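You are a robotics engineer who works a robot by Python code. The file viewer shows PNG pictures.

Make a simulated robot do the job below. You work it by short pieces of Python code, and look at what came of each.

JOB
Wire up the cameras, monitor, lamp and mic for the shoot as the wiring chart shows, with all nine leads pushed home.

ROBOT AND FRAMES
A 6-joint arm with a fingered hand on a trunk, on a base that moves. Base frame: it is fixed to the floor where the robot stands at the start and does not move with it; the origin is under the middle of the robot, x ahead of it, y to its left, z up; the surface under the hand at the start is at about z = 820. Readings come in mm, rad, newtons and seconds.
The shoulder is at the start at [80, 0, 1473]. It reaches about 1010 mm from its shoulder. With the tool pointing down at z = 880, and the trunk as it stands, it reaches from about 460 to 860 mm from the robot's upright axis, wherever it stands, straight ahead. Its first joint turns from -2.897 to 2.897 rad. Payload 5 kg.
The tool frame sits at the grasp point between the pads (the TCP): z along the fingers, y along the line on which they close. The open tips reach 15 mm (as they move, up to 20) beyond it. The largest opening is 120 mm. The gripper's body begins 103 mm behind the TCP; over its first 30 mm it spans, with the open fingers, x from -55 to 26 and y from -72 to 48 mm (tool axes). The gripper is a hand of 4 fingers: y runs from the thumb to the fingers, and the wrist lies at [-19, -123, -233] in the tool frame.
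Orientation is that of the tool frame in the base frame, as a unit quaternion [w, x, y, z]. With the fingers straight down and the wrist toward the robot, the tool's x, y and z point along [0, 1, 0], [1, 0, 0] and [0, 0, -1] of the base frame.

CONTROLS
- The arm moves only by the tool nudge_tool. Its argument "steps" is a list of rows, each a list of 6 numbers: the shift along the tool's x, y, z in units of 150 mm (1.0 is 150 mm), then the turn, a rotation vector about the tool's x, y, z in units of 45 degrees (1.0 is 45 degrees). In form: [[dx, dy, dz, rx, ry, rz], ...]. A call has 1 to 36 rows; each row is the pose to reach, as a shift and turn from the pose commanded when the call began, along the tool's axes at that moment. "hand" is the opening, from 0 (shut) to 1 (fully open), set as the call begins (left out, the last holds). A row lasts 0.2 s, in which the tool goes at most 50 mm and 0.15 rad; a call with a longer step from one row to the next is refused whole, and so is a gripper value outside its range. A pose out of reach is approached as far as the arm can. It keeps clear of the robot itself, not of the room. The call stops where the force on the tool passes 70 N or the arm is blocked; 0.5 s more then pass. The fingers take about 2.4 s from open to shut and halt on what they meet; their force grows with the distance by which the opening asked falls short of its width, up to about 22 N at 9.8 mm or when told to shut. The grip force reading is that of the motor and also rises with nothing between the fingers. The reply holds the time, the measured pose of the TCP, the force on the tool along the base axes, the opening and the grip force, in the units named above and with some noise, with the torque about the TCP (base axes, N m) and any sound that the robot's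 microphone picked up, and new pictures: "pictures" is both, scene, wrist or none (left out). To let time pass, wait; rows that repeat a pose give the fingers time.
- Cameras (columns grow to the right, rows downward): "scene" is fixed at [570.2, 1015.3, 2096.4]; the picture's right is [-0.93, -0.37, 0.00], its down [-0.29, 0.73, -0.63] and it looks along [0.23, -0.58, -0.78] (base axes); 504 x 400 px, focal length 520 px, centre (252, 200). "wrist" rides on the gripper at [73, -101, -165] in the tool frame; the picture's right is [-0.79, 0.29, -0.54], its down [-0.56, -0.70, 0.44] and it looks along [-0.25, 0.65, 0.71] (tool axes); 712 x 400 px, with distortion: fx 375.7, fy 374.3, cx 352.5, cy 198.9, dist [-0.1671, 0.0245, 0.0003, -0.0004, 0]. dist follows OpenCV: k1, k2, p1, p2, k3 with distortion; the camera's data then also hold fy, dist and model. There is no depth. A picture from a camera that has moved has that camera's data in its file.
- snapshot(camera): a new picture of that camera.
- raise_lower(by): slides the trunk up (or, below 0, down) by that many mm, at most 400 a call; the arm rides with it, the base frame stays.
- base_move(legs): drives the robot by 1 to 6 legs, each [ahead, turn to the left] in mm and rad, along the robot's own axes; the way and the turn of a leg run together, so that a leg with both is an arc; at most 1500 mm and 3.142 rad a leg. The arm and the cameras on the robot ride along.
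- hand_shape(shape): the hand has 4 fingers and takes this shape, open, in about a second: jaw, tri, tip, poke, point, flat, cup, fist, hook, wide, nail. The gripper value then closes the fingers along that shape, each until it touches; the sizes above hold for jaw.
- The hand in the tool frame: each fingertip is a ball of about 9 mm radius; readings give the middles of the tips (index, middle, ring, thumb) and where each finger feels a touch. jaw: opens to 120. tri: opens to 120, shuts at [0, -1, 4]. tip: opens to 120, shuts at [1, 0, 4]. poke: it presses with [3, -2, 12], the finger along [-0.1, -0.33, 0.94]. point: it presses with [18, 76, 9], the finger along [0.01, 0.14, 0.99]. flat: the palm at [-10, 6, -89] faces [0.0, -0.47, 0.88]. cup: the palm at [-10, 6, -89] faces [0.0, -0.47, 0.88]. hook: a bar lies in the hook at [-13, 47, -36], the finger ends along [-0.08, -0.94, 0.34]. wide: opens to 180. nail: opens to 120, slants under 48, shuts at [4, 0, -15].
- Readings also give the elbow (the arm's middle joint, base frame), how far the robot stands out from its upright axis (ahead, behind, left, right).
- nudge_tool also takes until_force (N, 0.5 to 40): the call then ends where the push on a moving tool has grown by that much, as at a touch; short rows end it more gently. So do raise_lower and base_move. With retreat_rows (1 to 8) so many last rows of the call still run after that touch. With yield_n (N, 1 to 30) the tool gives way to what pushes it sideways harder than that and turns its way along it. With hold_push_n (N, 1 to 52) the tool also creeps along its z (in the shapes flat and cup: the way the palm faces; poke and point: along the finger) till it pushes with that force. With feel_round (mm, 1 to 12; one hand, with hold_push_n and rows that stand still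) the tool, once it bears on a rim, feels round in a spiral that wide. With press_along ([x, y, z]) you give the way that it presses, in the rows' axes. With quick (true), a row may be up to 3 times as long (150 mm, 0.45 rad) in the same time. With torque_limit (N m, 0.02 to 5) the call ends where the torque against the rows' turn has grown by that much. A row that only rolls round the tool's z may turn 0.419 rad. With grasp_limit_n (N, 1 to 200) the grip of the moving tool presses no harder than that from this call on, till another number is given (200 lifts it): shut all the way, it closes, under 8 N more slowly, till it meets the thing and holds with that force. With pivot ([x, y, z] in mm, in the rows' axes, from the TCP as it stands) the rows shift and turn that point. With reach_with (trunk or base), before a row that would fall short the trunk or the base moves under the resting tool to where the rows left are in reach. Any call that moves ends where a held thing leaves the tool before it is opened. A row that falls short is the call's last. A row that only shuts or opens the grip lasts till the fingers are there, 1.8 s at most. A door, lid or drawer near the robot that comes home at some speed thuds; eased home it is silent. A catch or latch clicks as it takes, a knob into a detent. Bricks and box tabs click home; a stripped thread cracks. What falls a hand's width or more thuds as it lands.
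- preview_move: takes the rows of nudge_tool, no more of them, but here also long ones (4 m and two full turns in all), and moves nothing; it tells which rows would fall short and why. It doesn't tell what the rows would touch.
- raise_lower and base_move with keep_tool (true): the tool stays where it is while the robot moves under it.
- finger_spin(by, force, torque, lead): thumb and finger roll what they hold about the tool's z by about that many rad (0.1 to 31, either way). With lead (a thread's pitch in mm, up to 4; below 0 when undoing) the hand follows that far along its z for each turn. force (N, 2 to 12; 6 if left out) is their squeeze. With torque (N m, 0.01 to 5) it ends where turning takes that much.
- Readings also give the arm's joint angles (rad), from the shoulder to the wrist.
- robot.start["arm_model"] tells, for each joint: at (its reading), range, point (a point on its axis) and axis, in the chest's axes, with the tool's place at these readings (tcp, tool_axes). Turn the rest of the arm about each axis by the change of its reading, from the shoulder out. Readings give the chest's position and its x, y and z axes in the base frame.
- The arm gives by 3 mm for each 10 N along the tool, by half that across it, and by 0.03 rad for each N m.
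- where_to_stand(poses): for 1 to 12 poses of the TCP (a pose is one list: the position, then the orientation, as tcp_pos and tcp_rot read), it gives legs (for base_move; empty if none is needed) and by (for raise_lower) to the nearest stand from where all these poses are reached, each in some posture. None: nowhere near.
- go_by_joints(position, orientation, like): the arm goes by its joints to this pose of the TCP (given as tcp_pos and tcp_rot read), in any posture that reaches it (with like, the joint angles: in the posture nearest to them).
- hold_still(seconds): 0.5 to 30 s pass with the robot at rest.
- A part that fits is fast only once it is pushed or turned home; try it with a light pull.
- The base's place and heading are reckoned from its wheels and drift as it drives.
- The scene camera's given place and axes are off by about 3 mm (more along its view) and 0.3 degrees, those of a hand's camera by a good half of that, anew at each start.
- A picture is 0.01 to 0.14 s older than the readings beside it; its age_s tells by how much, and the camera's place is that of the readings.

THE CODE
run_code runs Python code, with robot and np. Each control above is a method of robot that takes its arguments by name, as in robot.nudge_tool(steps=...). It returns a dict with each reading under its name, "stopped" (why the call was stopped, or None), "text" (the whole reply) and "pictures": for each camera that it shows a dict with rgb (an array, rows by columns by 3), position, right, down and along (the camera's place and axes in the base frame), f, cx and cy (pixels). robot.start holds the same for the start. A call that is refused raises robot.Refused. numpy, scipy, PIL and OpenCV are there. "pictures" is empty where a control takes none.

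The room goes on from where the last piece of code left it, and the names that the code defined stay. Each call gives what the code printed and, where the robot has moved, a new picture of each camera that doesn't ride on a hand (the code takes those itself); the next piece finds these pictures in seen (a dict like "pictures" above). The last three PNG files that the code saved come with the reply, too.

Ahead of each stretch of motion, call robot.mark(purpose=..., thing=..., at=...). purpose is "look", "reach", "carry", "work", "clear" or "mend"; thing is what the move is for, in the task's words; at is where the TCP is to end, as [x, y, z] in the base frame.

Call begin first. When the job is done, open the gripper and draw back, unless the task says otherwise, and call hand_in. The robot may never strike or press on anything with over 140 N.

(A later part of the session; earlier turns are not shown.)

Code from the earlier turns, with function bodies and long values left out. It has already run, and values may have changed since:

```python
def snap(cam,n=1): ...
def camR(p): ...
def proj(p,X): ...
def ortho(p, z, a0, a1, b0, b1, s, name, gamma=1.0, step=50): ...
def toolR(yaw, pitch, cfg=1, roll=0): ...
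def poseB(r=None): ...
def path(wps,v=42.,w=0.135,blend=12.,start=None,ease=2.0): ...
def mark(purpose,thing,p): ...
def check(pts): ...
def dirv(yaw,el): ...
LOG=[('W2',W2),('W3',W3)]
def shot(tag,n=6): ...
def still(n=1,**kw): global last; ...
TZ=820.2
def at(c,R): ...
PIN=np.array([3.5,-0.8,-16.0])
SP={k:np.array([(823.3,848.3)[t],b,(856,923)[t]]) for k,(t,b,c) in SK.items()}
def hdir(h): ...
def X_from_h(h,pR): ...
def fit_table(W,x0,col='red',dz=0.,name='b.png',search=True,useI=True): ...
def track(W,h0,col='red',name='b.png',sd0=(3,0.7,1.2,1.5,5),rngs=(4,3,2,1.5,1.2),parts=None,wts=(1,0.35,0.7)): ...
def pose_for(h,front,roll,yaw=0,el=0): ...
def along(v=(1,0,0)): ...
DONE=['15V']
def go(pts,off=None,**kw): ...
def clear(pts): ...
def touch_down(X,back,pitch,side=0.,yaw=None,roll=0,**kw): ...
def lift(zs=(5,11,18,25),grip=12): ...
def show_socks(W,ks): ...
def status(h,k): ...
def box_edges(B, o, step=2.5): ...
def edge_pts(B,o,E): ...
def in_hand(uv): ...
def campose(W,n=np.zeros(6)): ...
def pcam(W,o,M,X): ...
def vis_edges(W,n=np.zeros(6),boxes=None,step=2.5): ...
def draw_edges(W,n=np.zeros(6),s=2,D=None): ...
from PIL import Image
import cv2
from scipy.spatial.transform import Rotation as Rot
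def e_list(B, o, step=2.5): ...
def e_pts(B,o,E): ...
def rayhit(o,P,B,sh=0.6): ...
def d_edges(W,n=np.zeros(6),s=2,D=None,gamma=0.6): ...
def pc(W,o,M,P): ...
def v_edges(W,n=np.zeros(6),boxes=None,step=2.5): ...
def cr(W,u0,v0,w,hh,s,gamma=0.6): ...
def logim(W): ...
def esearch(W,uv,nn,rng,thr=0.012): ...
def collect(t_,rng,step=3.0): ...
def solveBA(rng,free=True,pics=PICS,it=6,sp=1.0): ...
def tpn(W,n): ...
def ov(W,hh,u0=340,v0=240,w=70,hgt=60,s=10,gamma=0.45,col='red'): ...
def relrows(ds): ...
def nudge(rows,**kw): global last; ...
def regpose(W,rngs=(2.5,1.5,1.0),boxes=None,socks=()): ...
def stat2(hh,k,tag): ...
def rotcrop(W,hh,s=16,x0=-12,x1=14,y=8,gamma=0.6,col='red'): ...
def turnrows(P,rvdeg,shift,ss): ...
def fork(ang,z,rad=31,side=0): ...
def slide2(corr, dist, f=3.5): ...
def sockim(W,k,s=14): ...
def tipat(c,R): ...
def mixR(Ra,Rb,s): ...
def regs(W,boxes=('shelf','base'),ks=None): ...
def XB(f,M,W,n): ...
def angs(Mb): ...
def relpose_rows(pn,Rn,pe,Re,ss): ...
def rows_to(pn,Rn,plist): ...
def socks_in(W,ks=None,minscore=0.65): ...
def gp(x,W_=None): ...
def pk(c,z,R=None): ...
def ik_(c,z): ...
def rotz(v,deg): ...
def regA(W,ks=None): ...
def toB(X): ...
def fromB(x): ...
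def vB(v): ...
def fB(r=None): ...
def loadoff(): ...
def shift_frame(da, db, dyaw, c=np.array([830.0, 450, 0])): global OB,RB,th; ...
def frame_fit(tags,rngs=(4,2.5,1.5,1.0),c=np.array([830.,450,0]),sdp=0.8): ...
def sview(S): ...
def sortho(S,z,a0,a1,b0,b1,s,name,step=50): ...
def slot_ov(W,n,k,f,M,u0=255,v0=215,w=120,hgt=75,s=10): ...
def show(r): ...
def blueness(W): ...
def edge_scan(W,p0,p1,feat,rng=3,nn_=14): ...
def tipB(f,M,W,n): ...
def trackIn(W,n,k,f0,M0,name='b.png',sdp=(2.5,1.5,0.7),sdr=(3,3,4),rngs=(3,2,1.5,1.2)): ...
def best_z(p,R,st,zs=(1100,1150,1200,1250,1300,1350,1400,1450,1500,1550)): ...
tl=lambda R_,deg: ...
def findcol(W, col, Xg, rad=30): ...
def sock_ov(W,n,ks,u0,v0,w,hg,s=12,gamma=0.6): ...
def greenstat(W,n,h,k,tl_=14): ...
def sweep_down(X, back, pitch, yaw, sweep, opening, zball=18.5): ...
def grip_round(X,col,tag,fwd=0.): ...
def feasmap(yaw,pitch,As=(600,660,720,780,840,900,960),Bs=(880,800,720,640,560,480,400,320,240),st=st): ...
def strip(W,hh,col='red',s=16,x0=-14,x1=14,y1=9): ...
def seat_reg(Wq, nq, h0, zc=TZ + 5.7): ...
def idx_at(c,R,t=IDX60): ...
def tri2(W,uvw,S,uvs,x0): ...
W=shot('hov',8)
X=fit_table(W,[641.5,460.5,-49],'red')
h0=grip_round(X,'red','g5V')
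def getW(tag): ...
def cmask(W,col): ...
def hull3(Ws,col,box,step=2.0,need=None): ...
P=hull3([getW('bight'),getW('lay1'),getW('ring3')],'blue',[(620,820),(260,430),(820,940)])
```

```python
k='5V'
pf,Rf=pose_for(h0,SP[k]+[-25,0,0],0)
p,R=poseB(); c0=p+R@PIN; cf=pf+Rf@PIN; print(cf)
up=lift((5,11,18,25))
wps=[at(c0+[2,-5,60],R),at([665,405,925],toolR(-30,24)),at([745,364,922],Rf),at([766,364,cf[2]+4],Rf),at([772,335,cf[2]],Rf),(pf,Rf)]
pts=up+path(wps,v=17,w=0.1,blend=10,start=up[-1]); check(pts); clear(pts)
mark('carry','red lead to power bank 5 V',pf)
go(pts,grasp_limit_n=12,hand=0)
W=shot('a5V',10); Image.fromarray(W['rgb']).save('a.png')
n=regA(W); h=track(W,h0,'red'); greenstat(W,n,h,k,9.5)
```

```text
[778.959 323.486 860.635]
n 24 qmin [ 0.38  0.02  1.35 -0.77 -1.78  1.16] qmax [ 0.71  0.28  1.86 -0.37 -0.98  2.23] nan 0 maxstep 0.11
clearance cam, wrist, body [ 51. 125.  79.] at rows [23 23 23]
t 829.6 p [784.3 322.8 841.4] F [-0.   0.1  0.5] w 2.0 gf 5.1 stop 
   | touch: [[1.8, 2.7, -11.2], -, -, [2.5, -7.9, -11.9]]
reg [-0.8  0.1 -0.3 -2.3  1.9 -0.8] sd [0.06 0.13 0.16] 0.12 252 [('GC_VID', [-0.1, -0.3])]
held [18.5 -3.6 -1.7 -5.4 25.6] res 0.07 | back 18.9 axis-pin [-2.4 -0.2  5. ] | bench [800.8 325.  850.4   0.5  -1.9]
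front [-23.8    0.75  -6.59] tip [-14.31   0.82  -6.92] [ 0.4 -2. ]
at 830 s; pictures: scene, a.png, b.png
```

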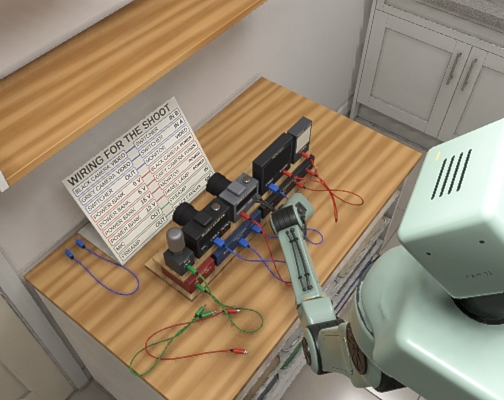

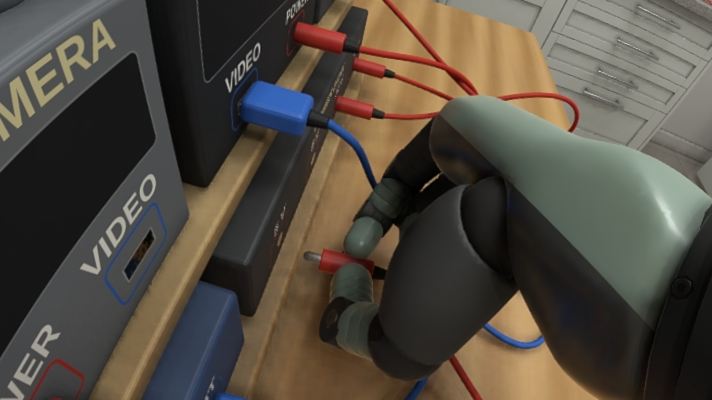

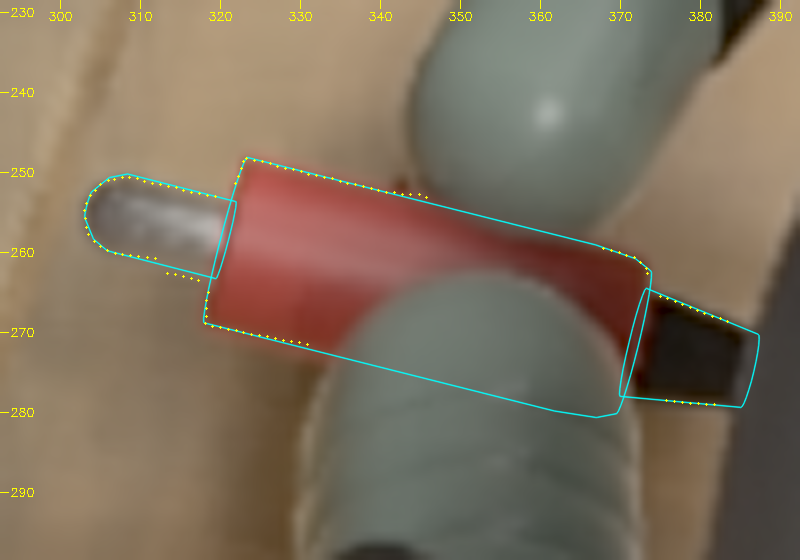

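```python
for t,w in LOG:
    r=w['r']
    if r['shape']=='nail' and r['width']<8 and r['finger_force']>1: print(t,r['width'],r['finger_force'],r['fingertips'][0],r['fingertips'][3],round(r['clock']))
```

```text
Traceback (most recent call last):
  File "code408", line 3, in <module>
    if r['shape']=='nail' and r['width']<8 and r['finger_force']>1: print(t,r['width'],r['finger_force'],r['fingertips'][0],r['fingertips'][3],round(r['clock']))
       ~^^^^^^^^^
KeyError: 'shape'
at 830 s; pictures: none, as the robot has not moved
```

```python
for t,w in LOG:
    r=w['r']
    if r.get('shape')=='nail' and r['width']<8 and r['finger_force']>1: print(t,r['width'],r['finger_force'],r['fingertips'][0],r['fingertips'][3],round(r['clock']))
```

```text
W29 3.7 5.6 [6.2, 10.1, -14.1] [2.0, -16.0, -16.0] 65
W30 3.5 10.6 [4.4, 10.3, -13.7] [1.7, -15.6, -16.0] 71
W30 3.1 10.2 [4.4, 10.3, -13.7] [2.9, -14.5, -15.6] 89
W31 2.2 9.4 [4.4, 10.3, -13.7] [2.0, -14.9, -16.0] 106
W34 6.7 6.1 [5.6, 10.8, -14.2] [3.2, -17.3, -17.3] 115
W35 6.0 6.2 [4.9, 10.5, -13.9] [3.5, -16.6, -17.3] 117
W53 5.0 5.2 [6.9, 10.0, -14.0] [2.8, -15.2, -15.8] 166
W54 4.0 3.4 [4.4, 9.7, -13.5] [3.6, -14.2, -15.8] 167
W55 0.0 3.0 [6.3, 6.0, -15.1] [2.8, -11.1, -17.2] 170
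W56 0.0 3.0 [6.3, 6.0, -15.1] [2.8, -11.1, -17.2] 170
W56b 0.0 3.0 [6.3, 6.0, -15.1] [2.8, -11.1, -17.2] 170
W59 4.8 5.2 [4.7, 10.2, -14.6] [2.1, -13.3, -15.6] 182
W60 4.6 5.0 [4.7, 10.2, -14.6] [2.1, -13.3, -15.6] 183
W60b 4.6 5.0 [4.7, 10.2, -14.6] [2.1, -13.3, -15.6] 183
W61 3.4 12.2 [5.8, 8.6, -14.0] [2.6, -14.3, -16.4] 184
W62 3.2 11.8 [5.8, 8.6, -14.0] [2.6, -14.3, -16.4] 187
W63 3.2 12.1 [5.2, 9.3, -13.6] [1.9, -14.2, -15.6] 190
W64 3.0 12.1 [4.6, 8.8, -15.1] [1.9, -14.2, -15.6] 207
W65 3.0 11.7 [4.6, 8.8, -15.1] [1.9, -14.2, -15.6] 209
W66 3.1 11.7 [4.6, 8.8, -15.1] [1.9, -14.2, -15.6] 211
W67 3.7 12.1 [4.6, 8.8, -15.1] [0.9, -13.7, -15.6] 212
W68 4.0 19.9 [6.8, 8.9, -14.3] [-0.2, -13.8, -17.1] 214
W103 3.9 5.7 [5.0, 9.7, -15.0] [3.7, -15.4, -16.1] 321
W103b 3.9 5.7 [5.0, 9.7, -15.0] [3.7, -15.4, -16.1] 321
W105 5.3 4.8 [4.8, 10.6, -14.7] [2.8, -14.5, -16.8] 330
W106 2.6 5.7 [5.2, 9.9, -14.1] [2.8, -14.5, -16.8] 336
W107 3.0 5.6 [5.2, 9.9, -14.1] [2.8, -14.5, -16.8] 337
W108 2.6 11.5 [6.3, 9.8, -13.8] [2.4, -15.7, -16.9] 340
W109 2.9 16.2 [5.1, 9.3, -13.4] [2.4, -15.7, -16.9] 341
W110 2.9 15.8 [5.1, 9.3, -13.4] [1.5, -14.7, -17.0] 342
W111 2.2 18.8 [6.2, 8.9, -14.2] [2.0, -14.9, -16.8] 343
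W112 2.8 21.9 [5.2, 10.0, -14.3] [1.1, -13.9, -16.4] 345
W114 6.7 4.7 [5.0, 9.4, -15.3] [2.8, -14.7, -18.3] 353
W115 4.1 9.8 [3.9, 8.5, -15.5] [2.8, -14.4, -16.9] 357
W116 4.1 9.9 [3.9, 8.5, -15.5] [2.8, -14.4, -16.9] 358
W117 4.5 10.1 [3.9, 8.5, -15.5] [2.8, -14.4, -16.9] 359
W118 1.8 17.5 [4.4, 8.1, -14.8] [4.2, -14.2, -16.9] 378
W119 1.7 17.7 [4.4, 8.1, -14.8] [4.2, -14.2, -16.9] 379
W120 1.6 17.9 [4.4, 8.1, -14.8] [3.2, -13.6, -15.4] 383
W121 1.6 17.9 [4.4, 8.1, -14.8] [3.4, -13.6, -16.9] 384
W122 2.1 18.5 [5.5, 7.6, -14.7] [3.8, -14.5, -15.6] 386
cur 2.1 18.5 [5.5, 7.6, -14.7] [3.8, -14.5, -15.6] 386
W123 2.1 18.5 [5.5, 7.6, -14.7] [3.8, -14.5, -15.6] 386
W124 2.1 18.0 [5.8, 7.6, -14.7] [3.8, -14.5, -15.6] 388
W125 2.1 17.8 [5.8, 7.6, -14.7] [3.8, -14.5, -15.6] 390
W126 2.1 18.0 [5.8, 7.6, -14.7] [3.8, -14.5, -15.6] 392
W127 2.1 22.0 [5.8, 7.6, -14.7] [0.1, -13.9, -16.2] 393
W130 4.8 5.2 [6.2, 10.2, -15.1] [3.3, -15.4, -16.2] 410
W131 3.9 14.7 [4.9, 9.2, -14.6] [3.3, -13.8, -16.7] 411
W132 2.6 6.8 [4.7, 9.2, -14.1] [2.9, -13.6, -15.5] 415
W133 2.8 10.4 [5.6, 8.6, -13.8] [1.7, -13.8, -16.5] 417
W134 2.6 22.1 [5.6, 8.6, -13.8] [0.7, -14.1, -17.4] 419
W187 3.2 15.0 [5.5, 8.3, -14.3] [2.5, -14.6, -15.7] 601
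W188 2.5 14.9 [5.5, 8.3, -14.3] [3.0, -14.6, -16.0] 608
W189 2.5 14.4 [5.5, 8.3, -14.3] [3.0, -14.6, -16.0] 610
W190 2.5 15.1 [5.5, 8.3, -14.3] [3.5, -13.6, -17.5] 611
W191 1.8 21.8 [6.2, 9.4, -14.4] [1.7, -14.0, -16.4] 613
W193 4.0 15.3 [5.0, 9.2, -15.1] [2.7, -13.4, -16.3] 621
W194 2.6 6.7 [5.5, 9.8, -14.1] [3.5, -14.1, -16.7] 624
W195 3.0 14.3 [5.5, 9.8, -14.1] [3.5, -14.1, -16.7] 626
W196 1.9 21.8 [7.4, 10.9, -13.2] [0.7, -13.2, -17.6] 627
W199 4.6 15.1 [6.0, 9.0, -15.4] [3.1, -14.5, -16.9] 635
W200 2.4 6.8 [4.6, 8.6, -14.4] [3.1, -13.8, -16.7] 640
W201 3.7 6.7 [4.6, 8.6, -14.4] [3.6, -14.1, -16.6] 642
W202 2.5 11.3 [5.5, 8.6, -13.4] [2.0, -13.7, -17.2] 645
W203 2.1 14.9 [4.8, 9.0, -13.3] [2.6, -14.3, -17.2] 646
W204 2.5 15.1 [4.8, 9.0, -13.3] [2.6, -14.3, -17.2] 647
W205 2.1 15.2 [4.8, 9.0, -13.3] [3.8, -13.7, -16.7] 649
W206 0.1 20.4 [6.4, 3.6, -14.3] [2.5, -7.4, -17.7] 650
W209 4.3 15.2 [6.1, 9.2, -14.7] [4.1, -15.2, -17.1] 660
W210 4.1 7.2 [4.6, 9.9, -13.7] [2.8, -14.7, -16.9] 663
W211 3.8 6.5 [4.6, 9.9, -13.7] [2.8, -14.7, -16.9] 674
W212 3.2 7.0 [6.1, 10.0, -13.8] [3.0, -14.7, -16.2] 678
W213 3.2 6.8 [6.1, 10.0, -13.8] [3.0, -14.7, -16.2] 682
W214 3.5 6.3 [5.7, 8.7, -14.0] [3.5, -14.8, -16.9] 693
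W215 2.4 6.8 [5.6, 9.0, -13.6] [4.3, -13.3, -16.9] 716
W216 2.1 6.5 [5.6, 9.0, -13.6] [3.5, -13.7, -16.9] 720
W218 6.5 14.7 [5.4, 12.7, -14.6] [3.7, -13.0, -17.3] 726
W219 5.9 14.8 [5.4, 12.7, -14.6] [3.3, -11.6, -17.1] 728
W220 5.9 14.4 [5.4, 12.7, -14.6] [3.3, -11.6, -17.1] 729
W221 5.9 15.4 [5.4, 12.7, -14.6] [3.3, -11.6, -17.1] 730
W222 5.8 15.0 [5.4, 12.7, -14.6] [3.3, -11.6, -17.1] 732
W223 5.5 20.1 [5.6, 12.3, -15.1] [0.8, -11.8, -17.5] 733
ring2 0.0 10.1 [5.9, 3.9, -14.2] [2.1, -7.9, -16.3] 754
ring3 0.0 9.9 [5.9, 3.9, -14.2] [2.1, -7.9, -16.3] 764
ring4 0.0 10.2 [5.9, 3.9, -14.2] [2.1, -7.9, -16.3] 770
ring5 0.0 10.2 [5.9, 3.9, -14.2] [2.1, -7.9, -16.3] 770
lay1 0.0 10.2 [5.9, 3.9, -14.2] [2.1, -7.9, -16.3] 782
lay2 0.0 10.2 [5.9, 3.9, -14.2] [2.1, -7.9, -16.3] 782
lay3 0.0 10.0 [5.9, 3.9, -14.2] [2.1, -7.9, -16.3] 790
lay4 0.0 9.8 [5.9, 3.9, -14.2] [2.1, -7.9, -16.3] 795
lay5 0.0 9.8 [5.9, 3.9, -14.2] [2.1, -7.9, -16.3] 795
lay6 0.0 10.2 [5.9, 3.9, -14.2] [2.1, -7.9, -16.3] 809
lay7 0.0 10.2 [5.9, 3.9, -14.2] [2.1, -7.9, -16.3] 809
lay8 0.0 10.0 [5.9, 3.9, -14.2] [2.1, -7.9, -16.3] 811
lay9 0.0 10.0 [5.9, 3.9, -14.2] [2.1, -7.9, -16.3] 811
lay10 0.0 10.5 [5.9, 3.9, -14.2] [2.1, -7.9, -16.3] 814
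g5V 4.9 14.6 [5.5, 8.7, -14.8] [4.3, -14.3, -16.7] 824
a5V 2.0 5.1 [4.9, 9.0, -13.4] [3.0, -13.9, -16.2] 830
at 830 s; pictures: none, as the robot has not moved
```

```python
def approach(W,n,h,k,stand_off,pl,fixang=True,**kw):
    pr,Rr=tpn(W,n); p,R=poseB(); Xb=X_from_h(h,(pr,Rr))
    dR=np.eye(3)
    if fixang:
        d=dirv(Xb[3],Xb[4]); ax=np.cross(d,[1,0,0]); dR=Rot.from_rotvec(ax/np.linalg.norm(ax)*np.arcsin(np.linalg.norm(ax))).as_matrix()
    Rt=dR@Rr; d2=Rt@hdir(h); tipT=SP[k]+[-stand_off,0,0]; pt=tipT-pl*d2-Rt@h[:3]
    pe=p+(pt-pr); Re=dR@R; print('move',(pt-pr).round(1))
    return nudge(relpose_rows(p,R,pe,Re,(0.25,0.55,0.85,1,1)),**kw)
approach(W,n,h,k,4.5,9.5,hand=0,grasp_limit_n=15,until_force=4)
W=shot('b5V',10)
n=regA(W); h=track(W,h,'red'); greenstat(W,n,h,k,9.5)
Image.fromarray(sock_ov(W,n,[k],260,210,110,80,10)).save('a.png')
```

```text
move [10.1 -0.6  6. ]
t 831.0 p [794.2 319.8 848.4] F [ 0.3 -0.  -0.8] w 2.5 gf 6.1 stop 
   | touch: [[3.9, 3.0, -11.3], -, -, [3.2, -7.7, -12.0]]
reg [-1.4  2.   0.5 -0.3  0.9  0.3] sd [0.04 0.08 0.07] 0.19 260 [('GC_VID', [0.0, -0.1])]
held [18.7 -3.6 -2.  -5.3 24.6] res 0.08 | back 18.8 axis-pin [-2.3 -0.2  5. ] | bench [810.4 321.8 858.3  -0.3   1.2]
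front [-14.79  -0.53   2.12] tip [-5.29 -0.57  2.31] [-0.2  1.1]
at 831 s; pictures: scene, b.png, a.png
```

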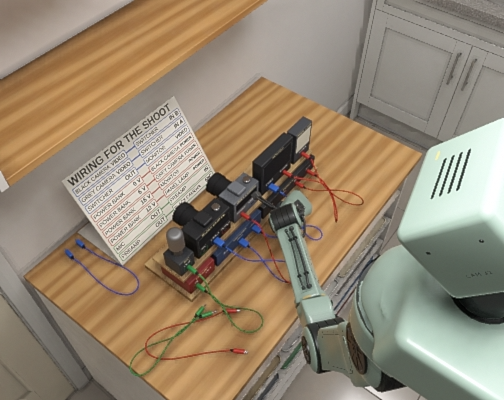

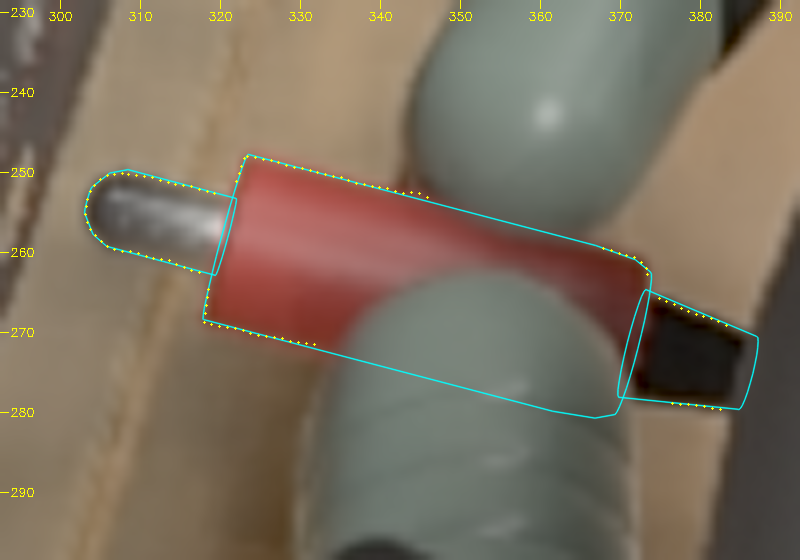

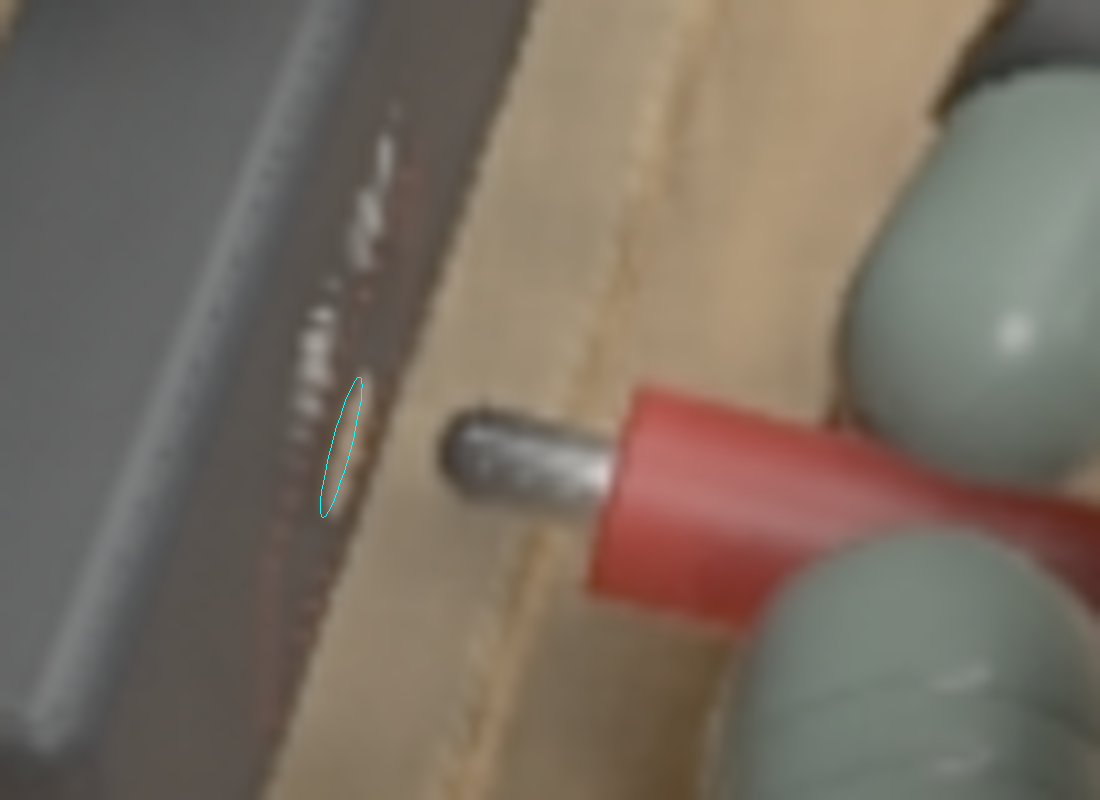

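```python
nudge(relrows([[1,0.2,-1.0],[2,0.4,-2.0],[2.5,0.5,-2.2],[2.5,0.5,-2.2]]),hand=0,grasp_limit_n=15)
W=shot('c5V',10)
n=regA(W); h=track(W,h,'red'); e=greenstat(W,n,h,k,9.5)
Image.fromarray(sock_ov(W,n,[k],260,210,110,80,10)).save('a.png')
```

```text
t 831.9 p [796.  320.6 845.1] F [ 0.2  0.2 -0.1] w 2.5 gf 6.7 stop 
   | touch: [[3.1, 3.4, -10.5], -, -, [2.6, -7.9, -12.5]]
reg [-1.   1.8  1.  -0.7  0.3  1.8] sd [0.06 0.13 0.14] 0.15 243 []
held [18.7 -3.6 -2.  -5.3 24.5] res 0.09 | back 18.8 axis-pin [-2.3 -0.2  5. ] | bench [812.3 322.6 855.   -0.4   1.1]
front [-12.52  -0.02  -0.71] tip [-3.02 -0.07 -0.52] [-0.3  1.1]
at 832 s; pictures: scene, b.png, a.png
```

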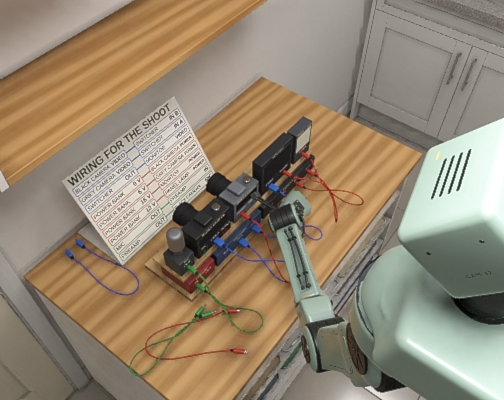

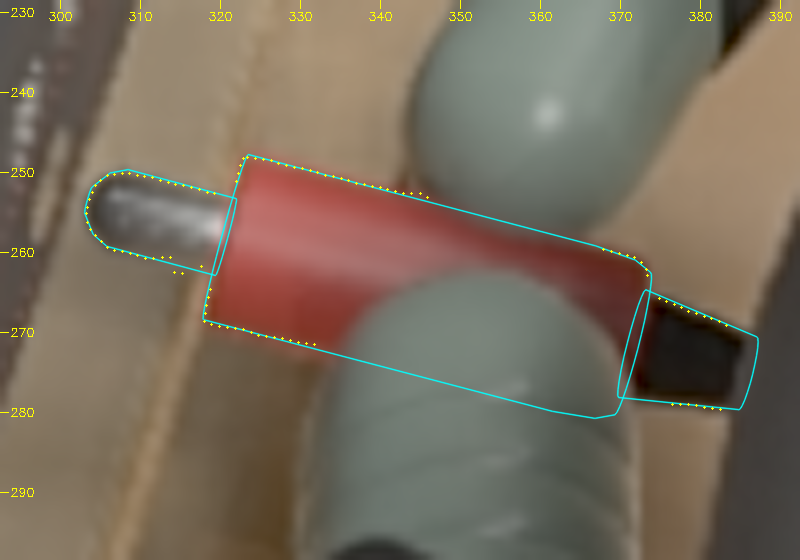

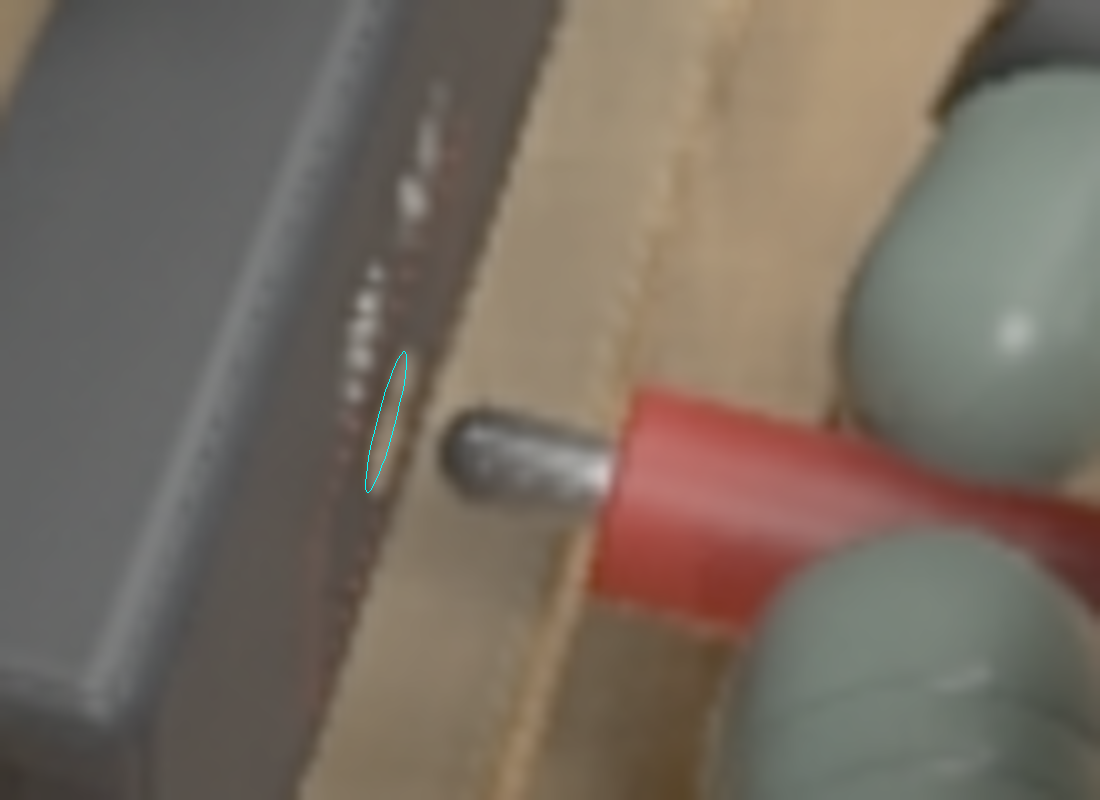

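```python
mark('work','red lead into power bank 5 V',poseB()[0]+[13,0,0])
nudge(relrows([[2,0,0.1],[4,0,0.2],[6,0,0.2],[8,0,0.2],[10,0,0.2],[12,0,0.2],[14,0,0.2]]),until_force=3.5,hand=0,grasp_limit_n=15)
W=shot('d5V',10)
n=regA(W); h=track(W,h,'red'); e=greenstat(W,n,h,k,9.5)
Image.fromarray(sock_ov(W,n,[k],260,210,110,80,10)).save('a.png')
```

```text
t 833.6 p [802.9 321.3 848.8] F [-0.3  1.7 -0.1] w 1.8 gf 11.5 stop stopped in row 6: the force on the
   | touch: [[1.5, 2.8, -8.2], -, -, [4.3, -8.1, -10.2]]
reg [-1.2  1.1 -1.5  0.3  1.8  2.4] sd [0.04 0.1  0.08] 0.22 250 [('GC_VID', [0.0, -0.4])]
held [18.1 -3.5 -2.  -5.3 24.9] res 0.12 | back 19.1 axis-pin [-2.4 -0.8  5. ] | bench [818.6 323.3 858.5  -0.3   0.9]
front [-6.38  0.07  0.26] tip [3.12 0.05 0.39] [-0.1  0.8]
at 834 s; pictures: scene, b.png, a.png
```

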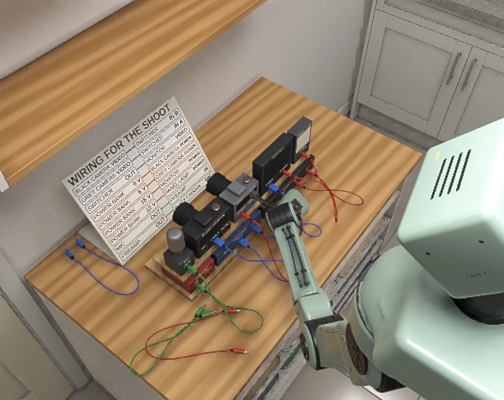

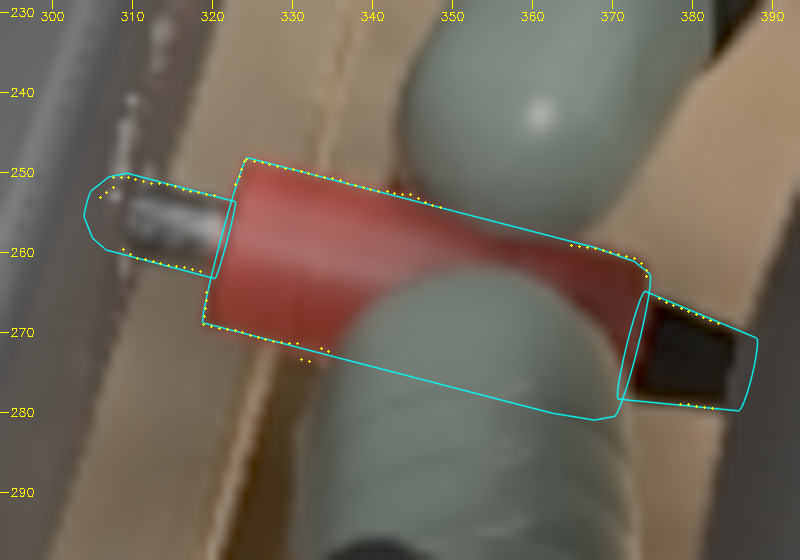

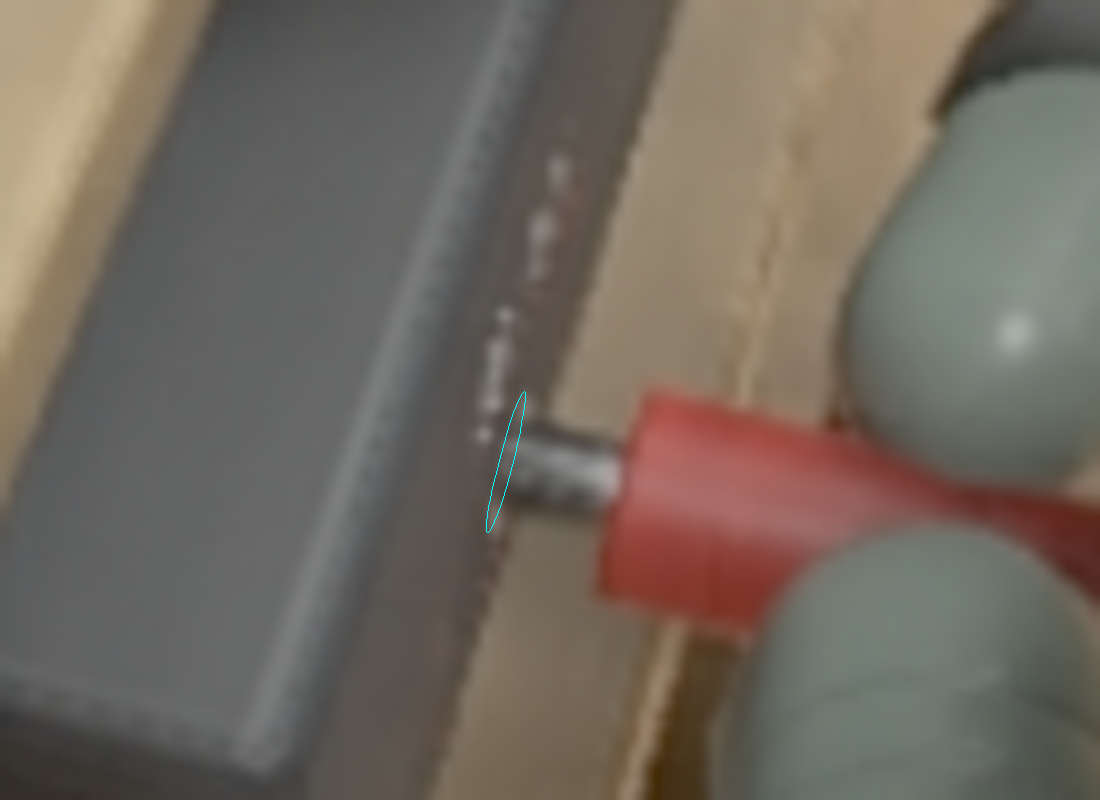

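```python
still(6,hand=0,grasp_limit_n=20,hold_push_n=17,press_along=along())
W=shot('e5V',10)
n=regA(W); h=track(W,h,'red'); e=greenstat(W,n,h,k,9.5)
Image.fromarray(sock_ov(W,n,[k],260,210,110,80,10)).save('a.png')
```

```text
t 835.1 p [811.5 322.3 844.6] F [-10.    0.5  -0.3] w 1.2 gf 20.2 stop 
   | mean F [-8.4  0.8 -0.5]
   | touch: [[3.2, 4.3, -8.4], -, -, [2.8, -6.6, -8.9]]
   | heard: snap
reg [-1.1  0.8  2.1 -0.8  2.3  2.5] sd [0.06 0.13 0.09] 0.28 243 []
held [19.6 -3.5 -2.5 -5.4 25.3] res 0.35 | back 20.1 axis-pin [-2.1 -1.3  4.1] | bench [828.3 324.1 855.3  -0.4   0.3]
front [3.44 0.52 0.73] tip [12.94  0.48  0.76] [-0.3  0.2]
at 835 s; pictures: scene, b.png, a.png
```

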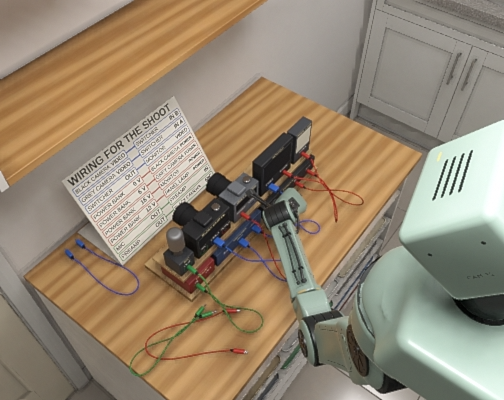

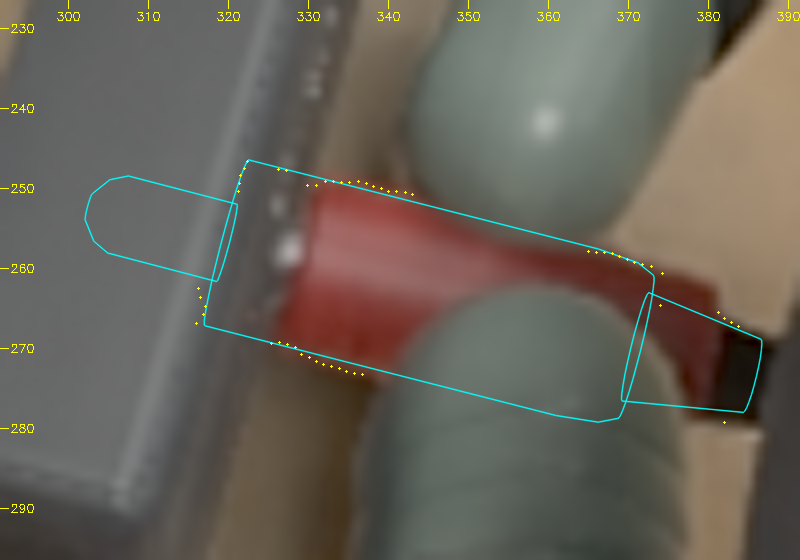

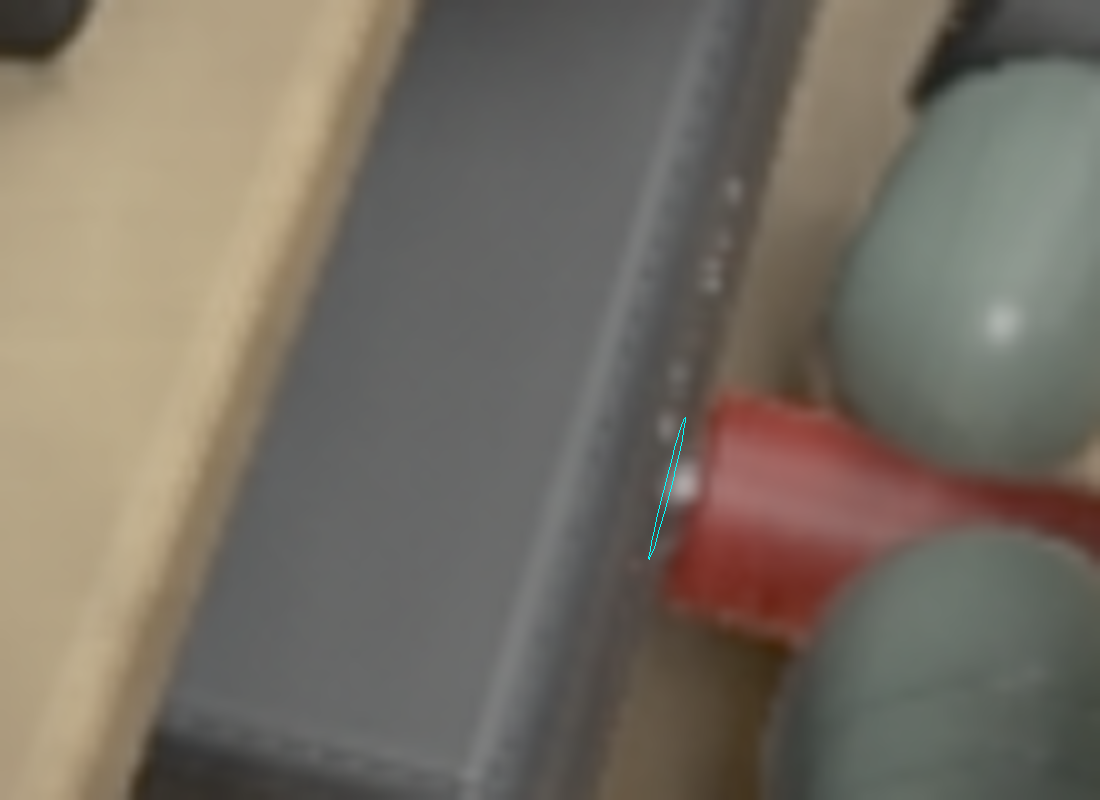

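```python
DONE.append('5V') if isinstance(DONE,list) else DONE.add('5V'); print(DONE)
ims=[cr(getW(t),290,225,80,60,6,0.6) for t in ('W223','W68','W127','e5V')]
Image.fromarray(np.vstack([np.hstack(ims[:2]),np.hstack(ims[2:])])).save('a.png')
S=snap('scene',10); sortho(S,TZ+4,560,1000,540,950,2.4,'b.png')
ortho(getW('lay9'),TZ+4,640,900,600,900,3.5,'c.png')
```

```text
['15V', 'MON_VID', 'SW_OUT', '12V', 'LAMP', 'MON_PWR', 'IN_B', 'BC_VID', 'PRE_IN', 'MIC_OUT', 'GC_PWR', '5V']
at 835 s; pictures: a.png, b.png, c.png
```

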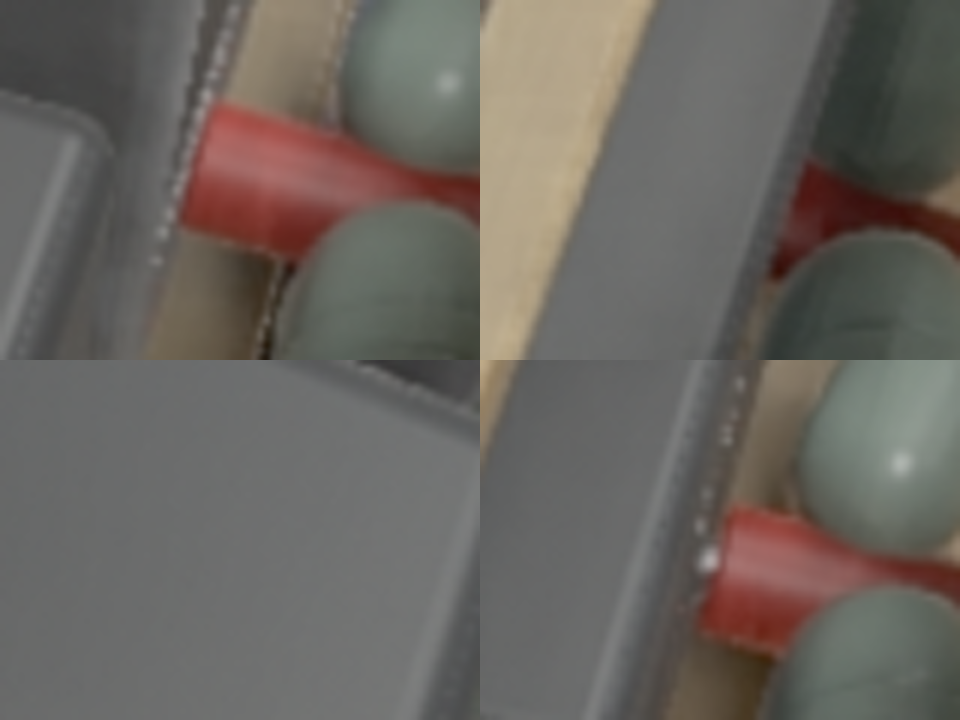

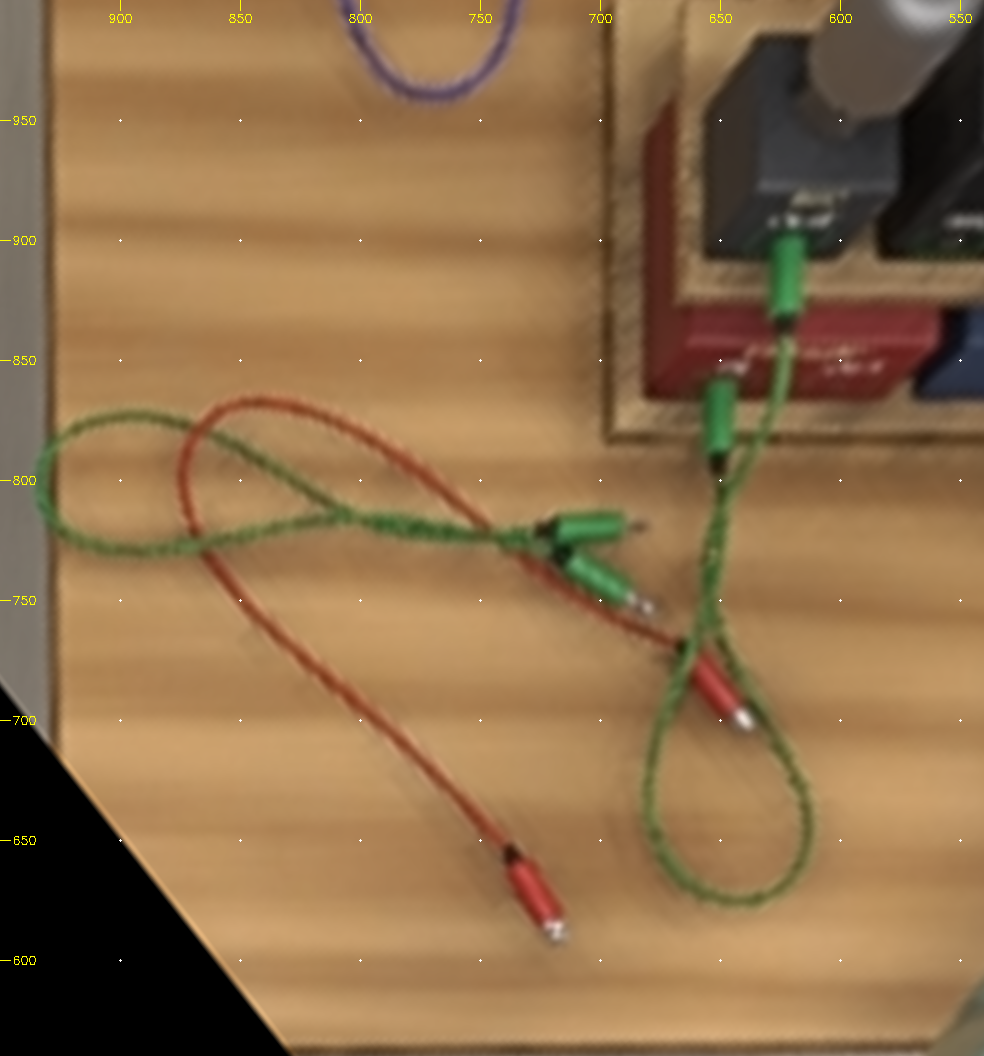

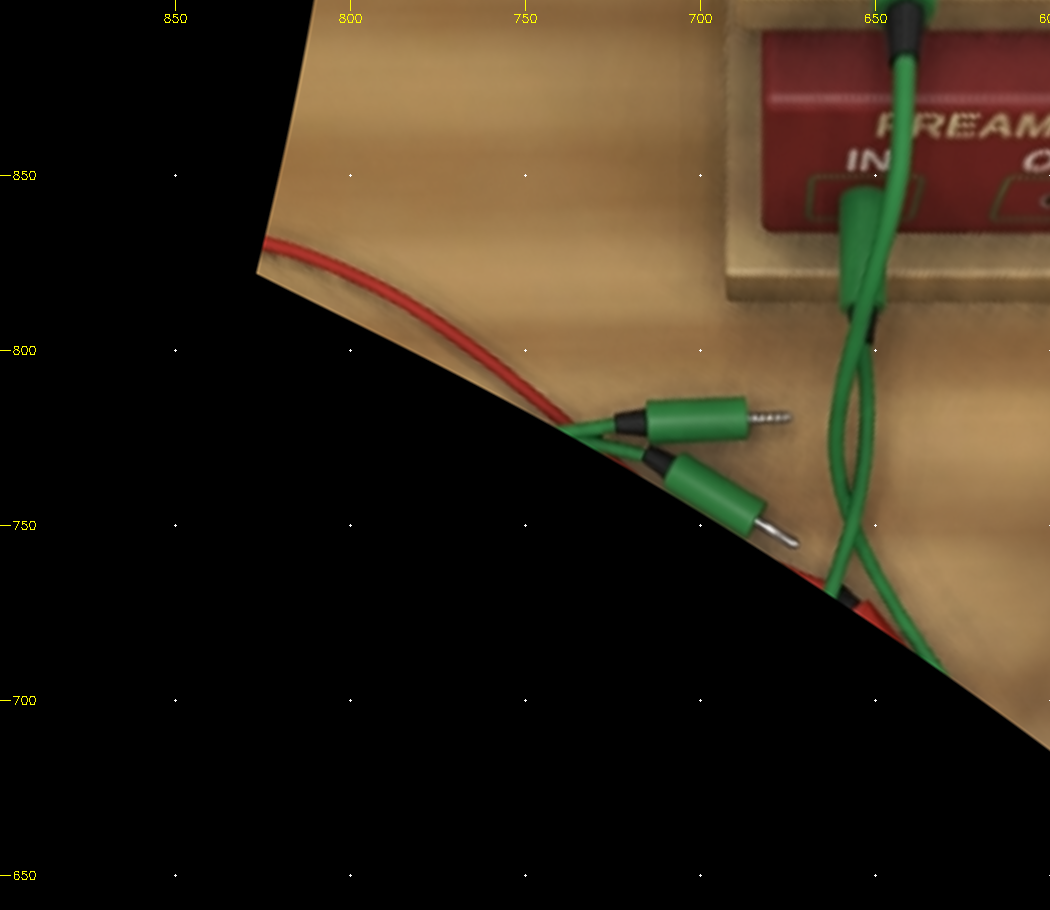

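```python
still(4,hand=0,grasp_limit_n=20,hold_push_n=16,press_along=along())
W=shot('f5V',10)
n=regA(W)
Image.fromarray(sock_ov(W,n,[k],280,210,110,80,10)).save('a.png')
```

```text
t 836.1 p [813.2 321.3 846.8] F [-15.7   2.7   0.9] w 1.5 gf 20.2 stop 
   | mean F [-13.1   2.    0.4]
   | touch: [[3.1, 3.7, -8.1], -, -, [3.1, -6.8, -9.3]]
reg [-1.3  1.8  0.3 -0.1  0.6  2.6] sd [0.06 0.13 0.08] 0.25 248 []
at 836 s; pictures: scene, a.png
```

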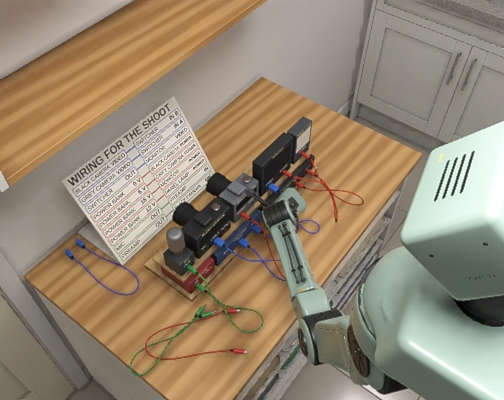

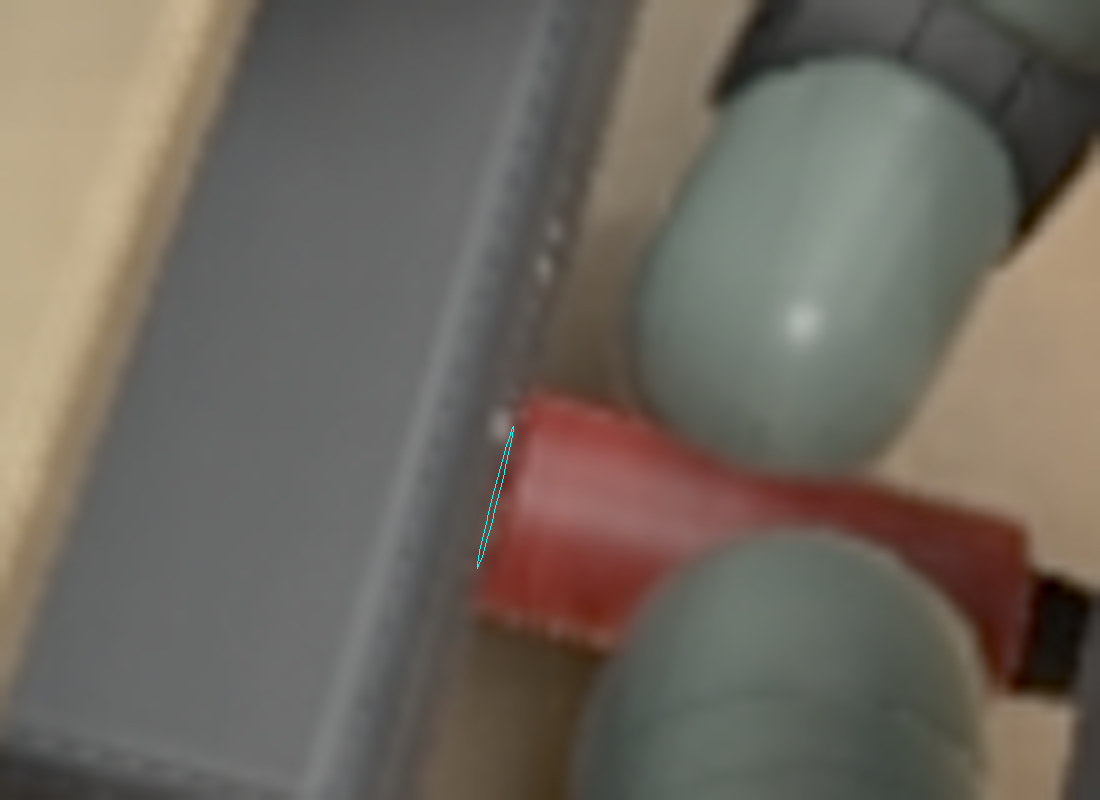

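```python
Wa=getW('a5V'); Wf=getW('f5V')
Image.fromarray(cr(Wa,215,0,180,150,6,0.55)).save('a.png')
Image.fromarray(cr(Wf,235,0,180,150,6,0.55)).save('b.png')
Image.fromarray(Wf['rgb']).save('c.png')
```

```text
at 836 s; pictures: a.png, b.png, c.png
```

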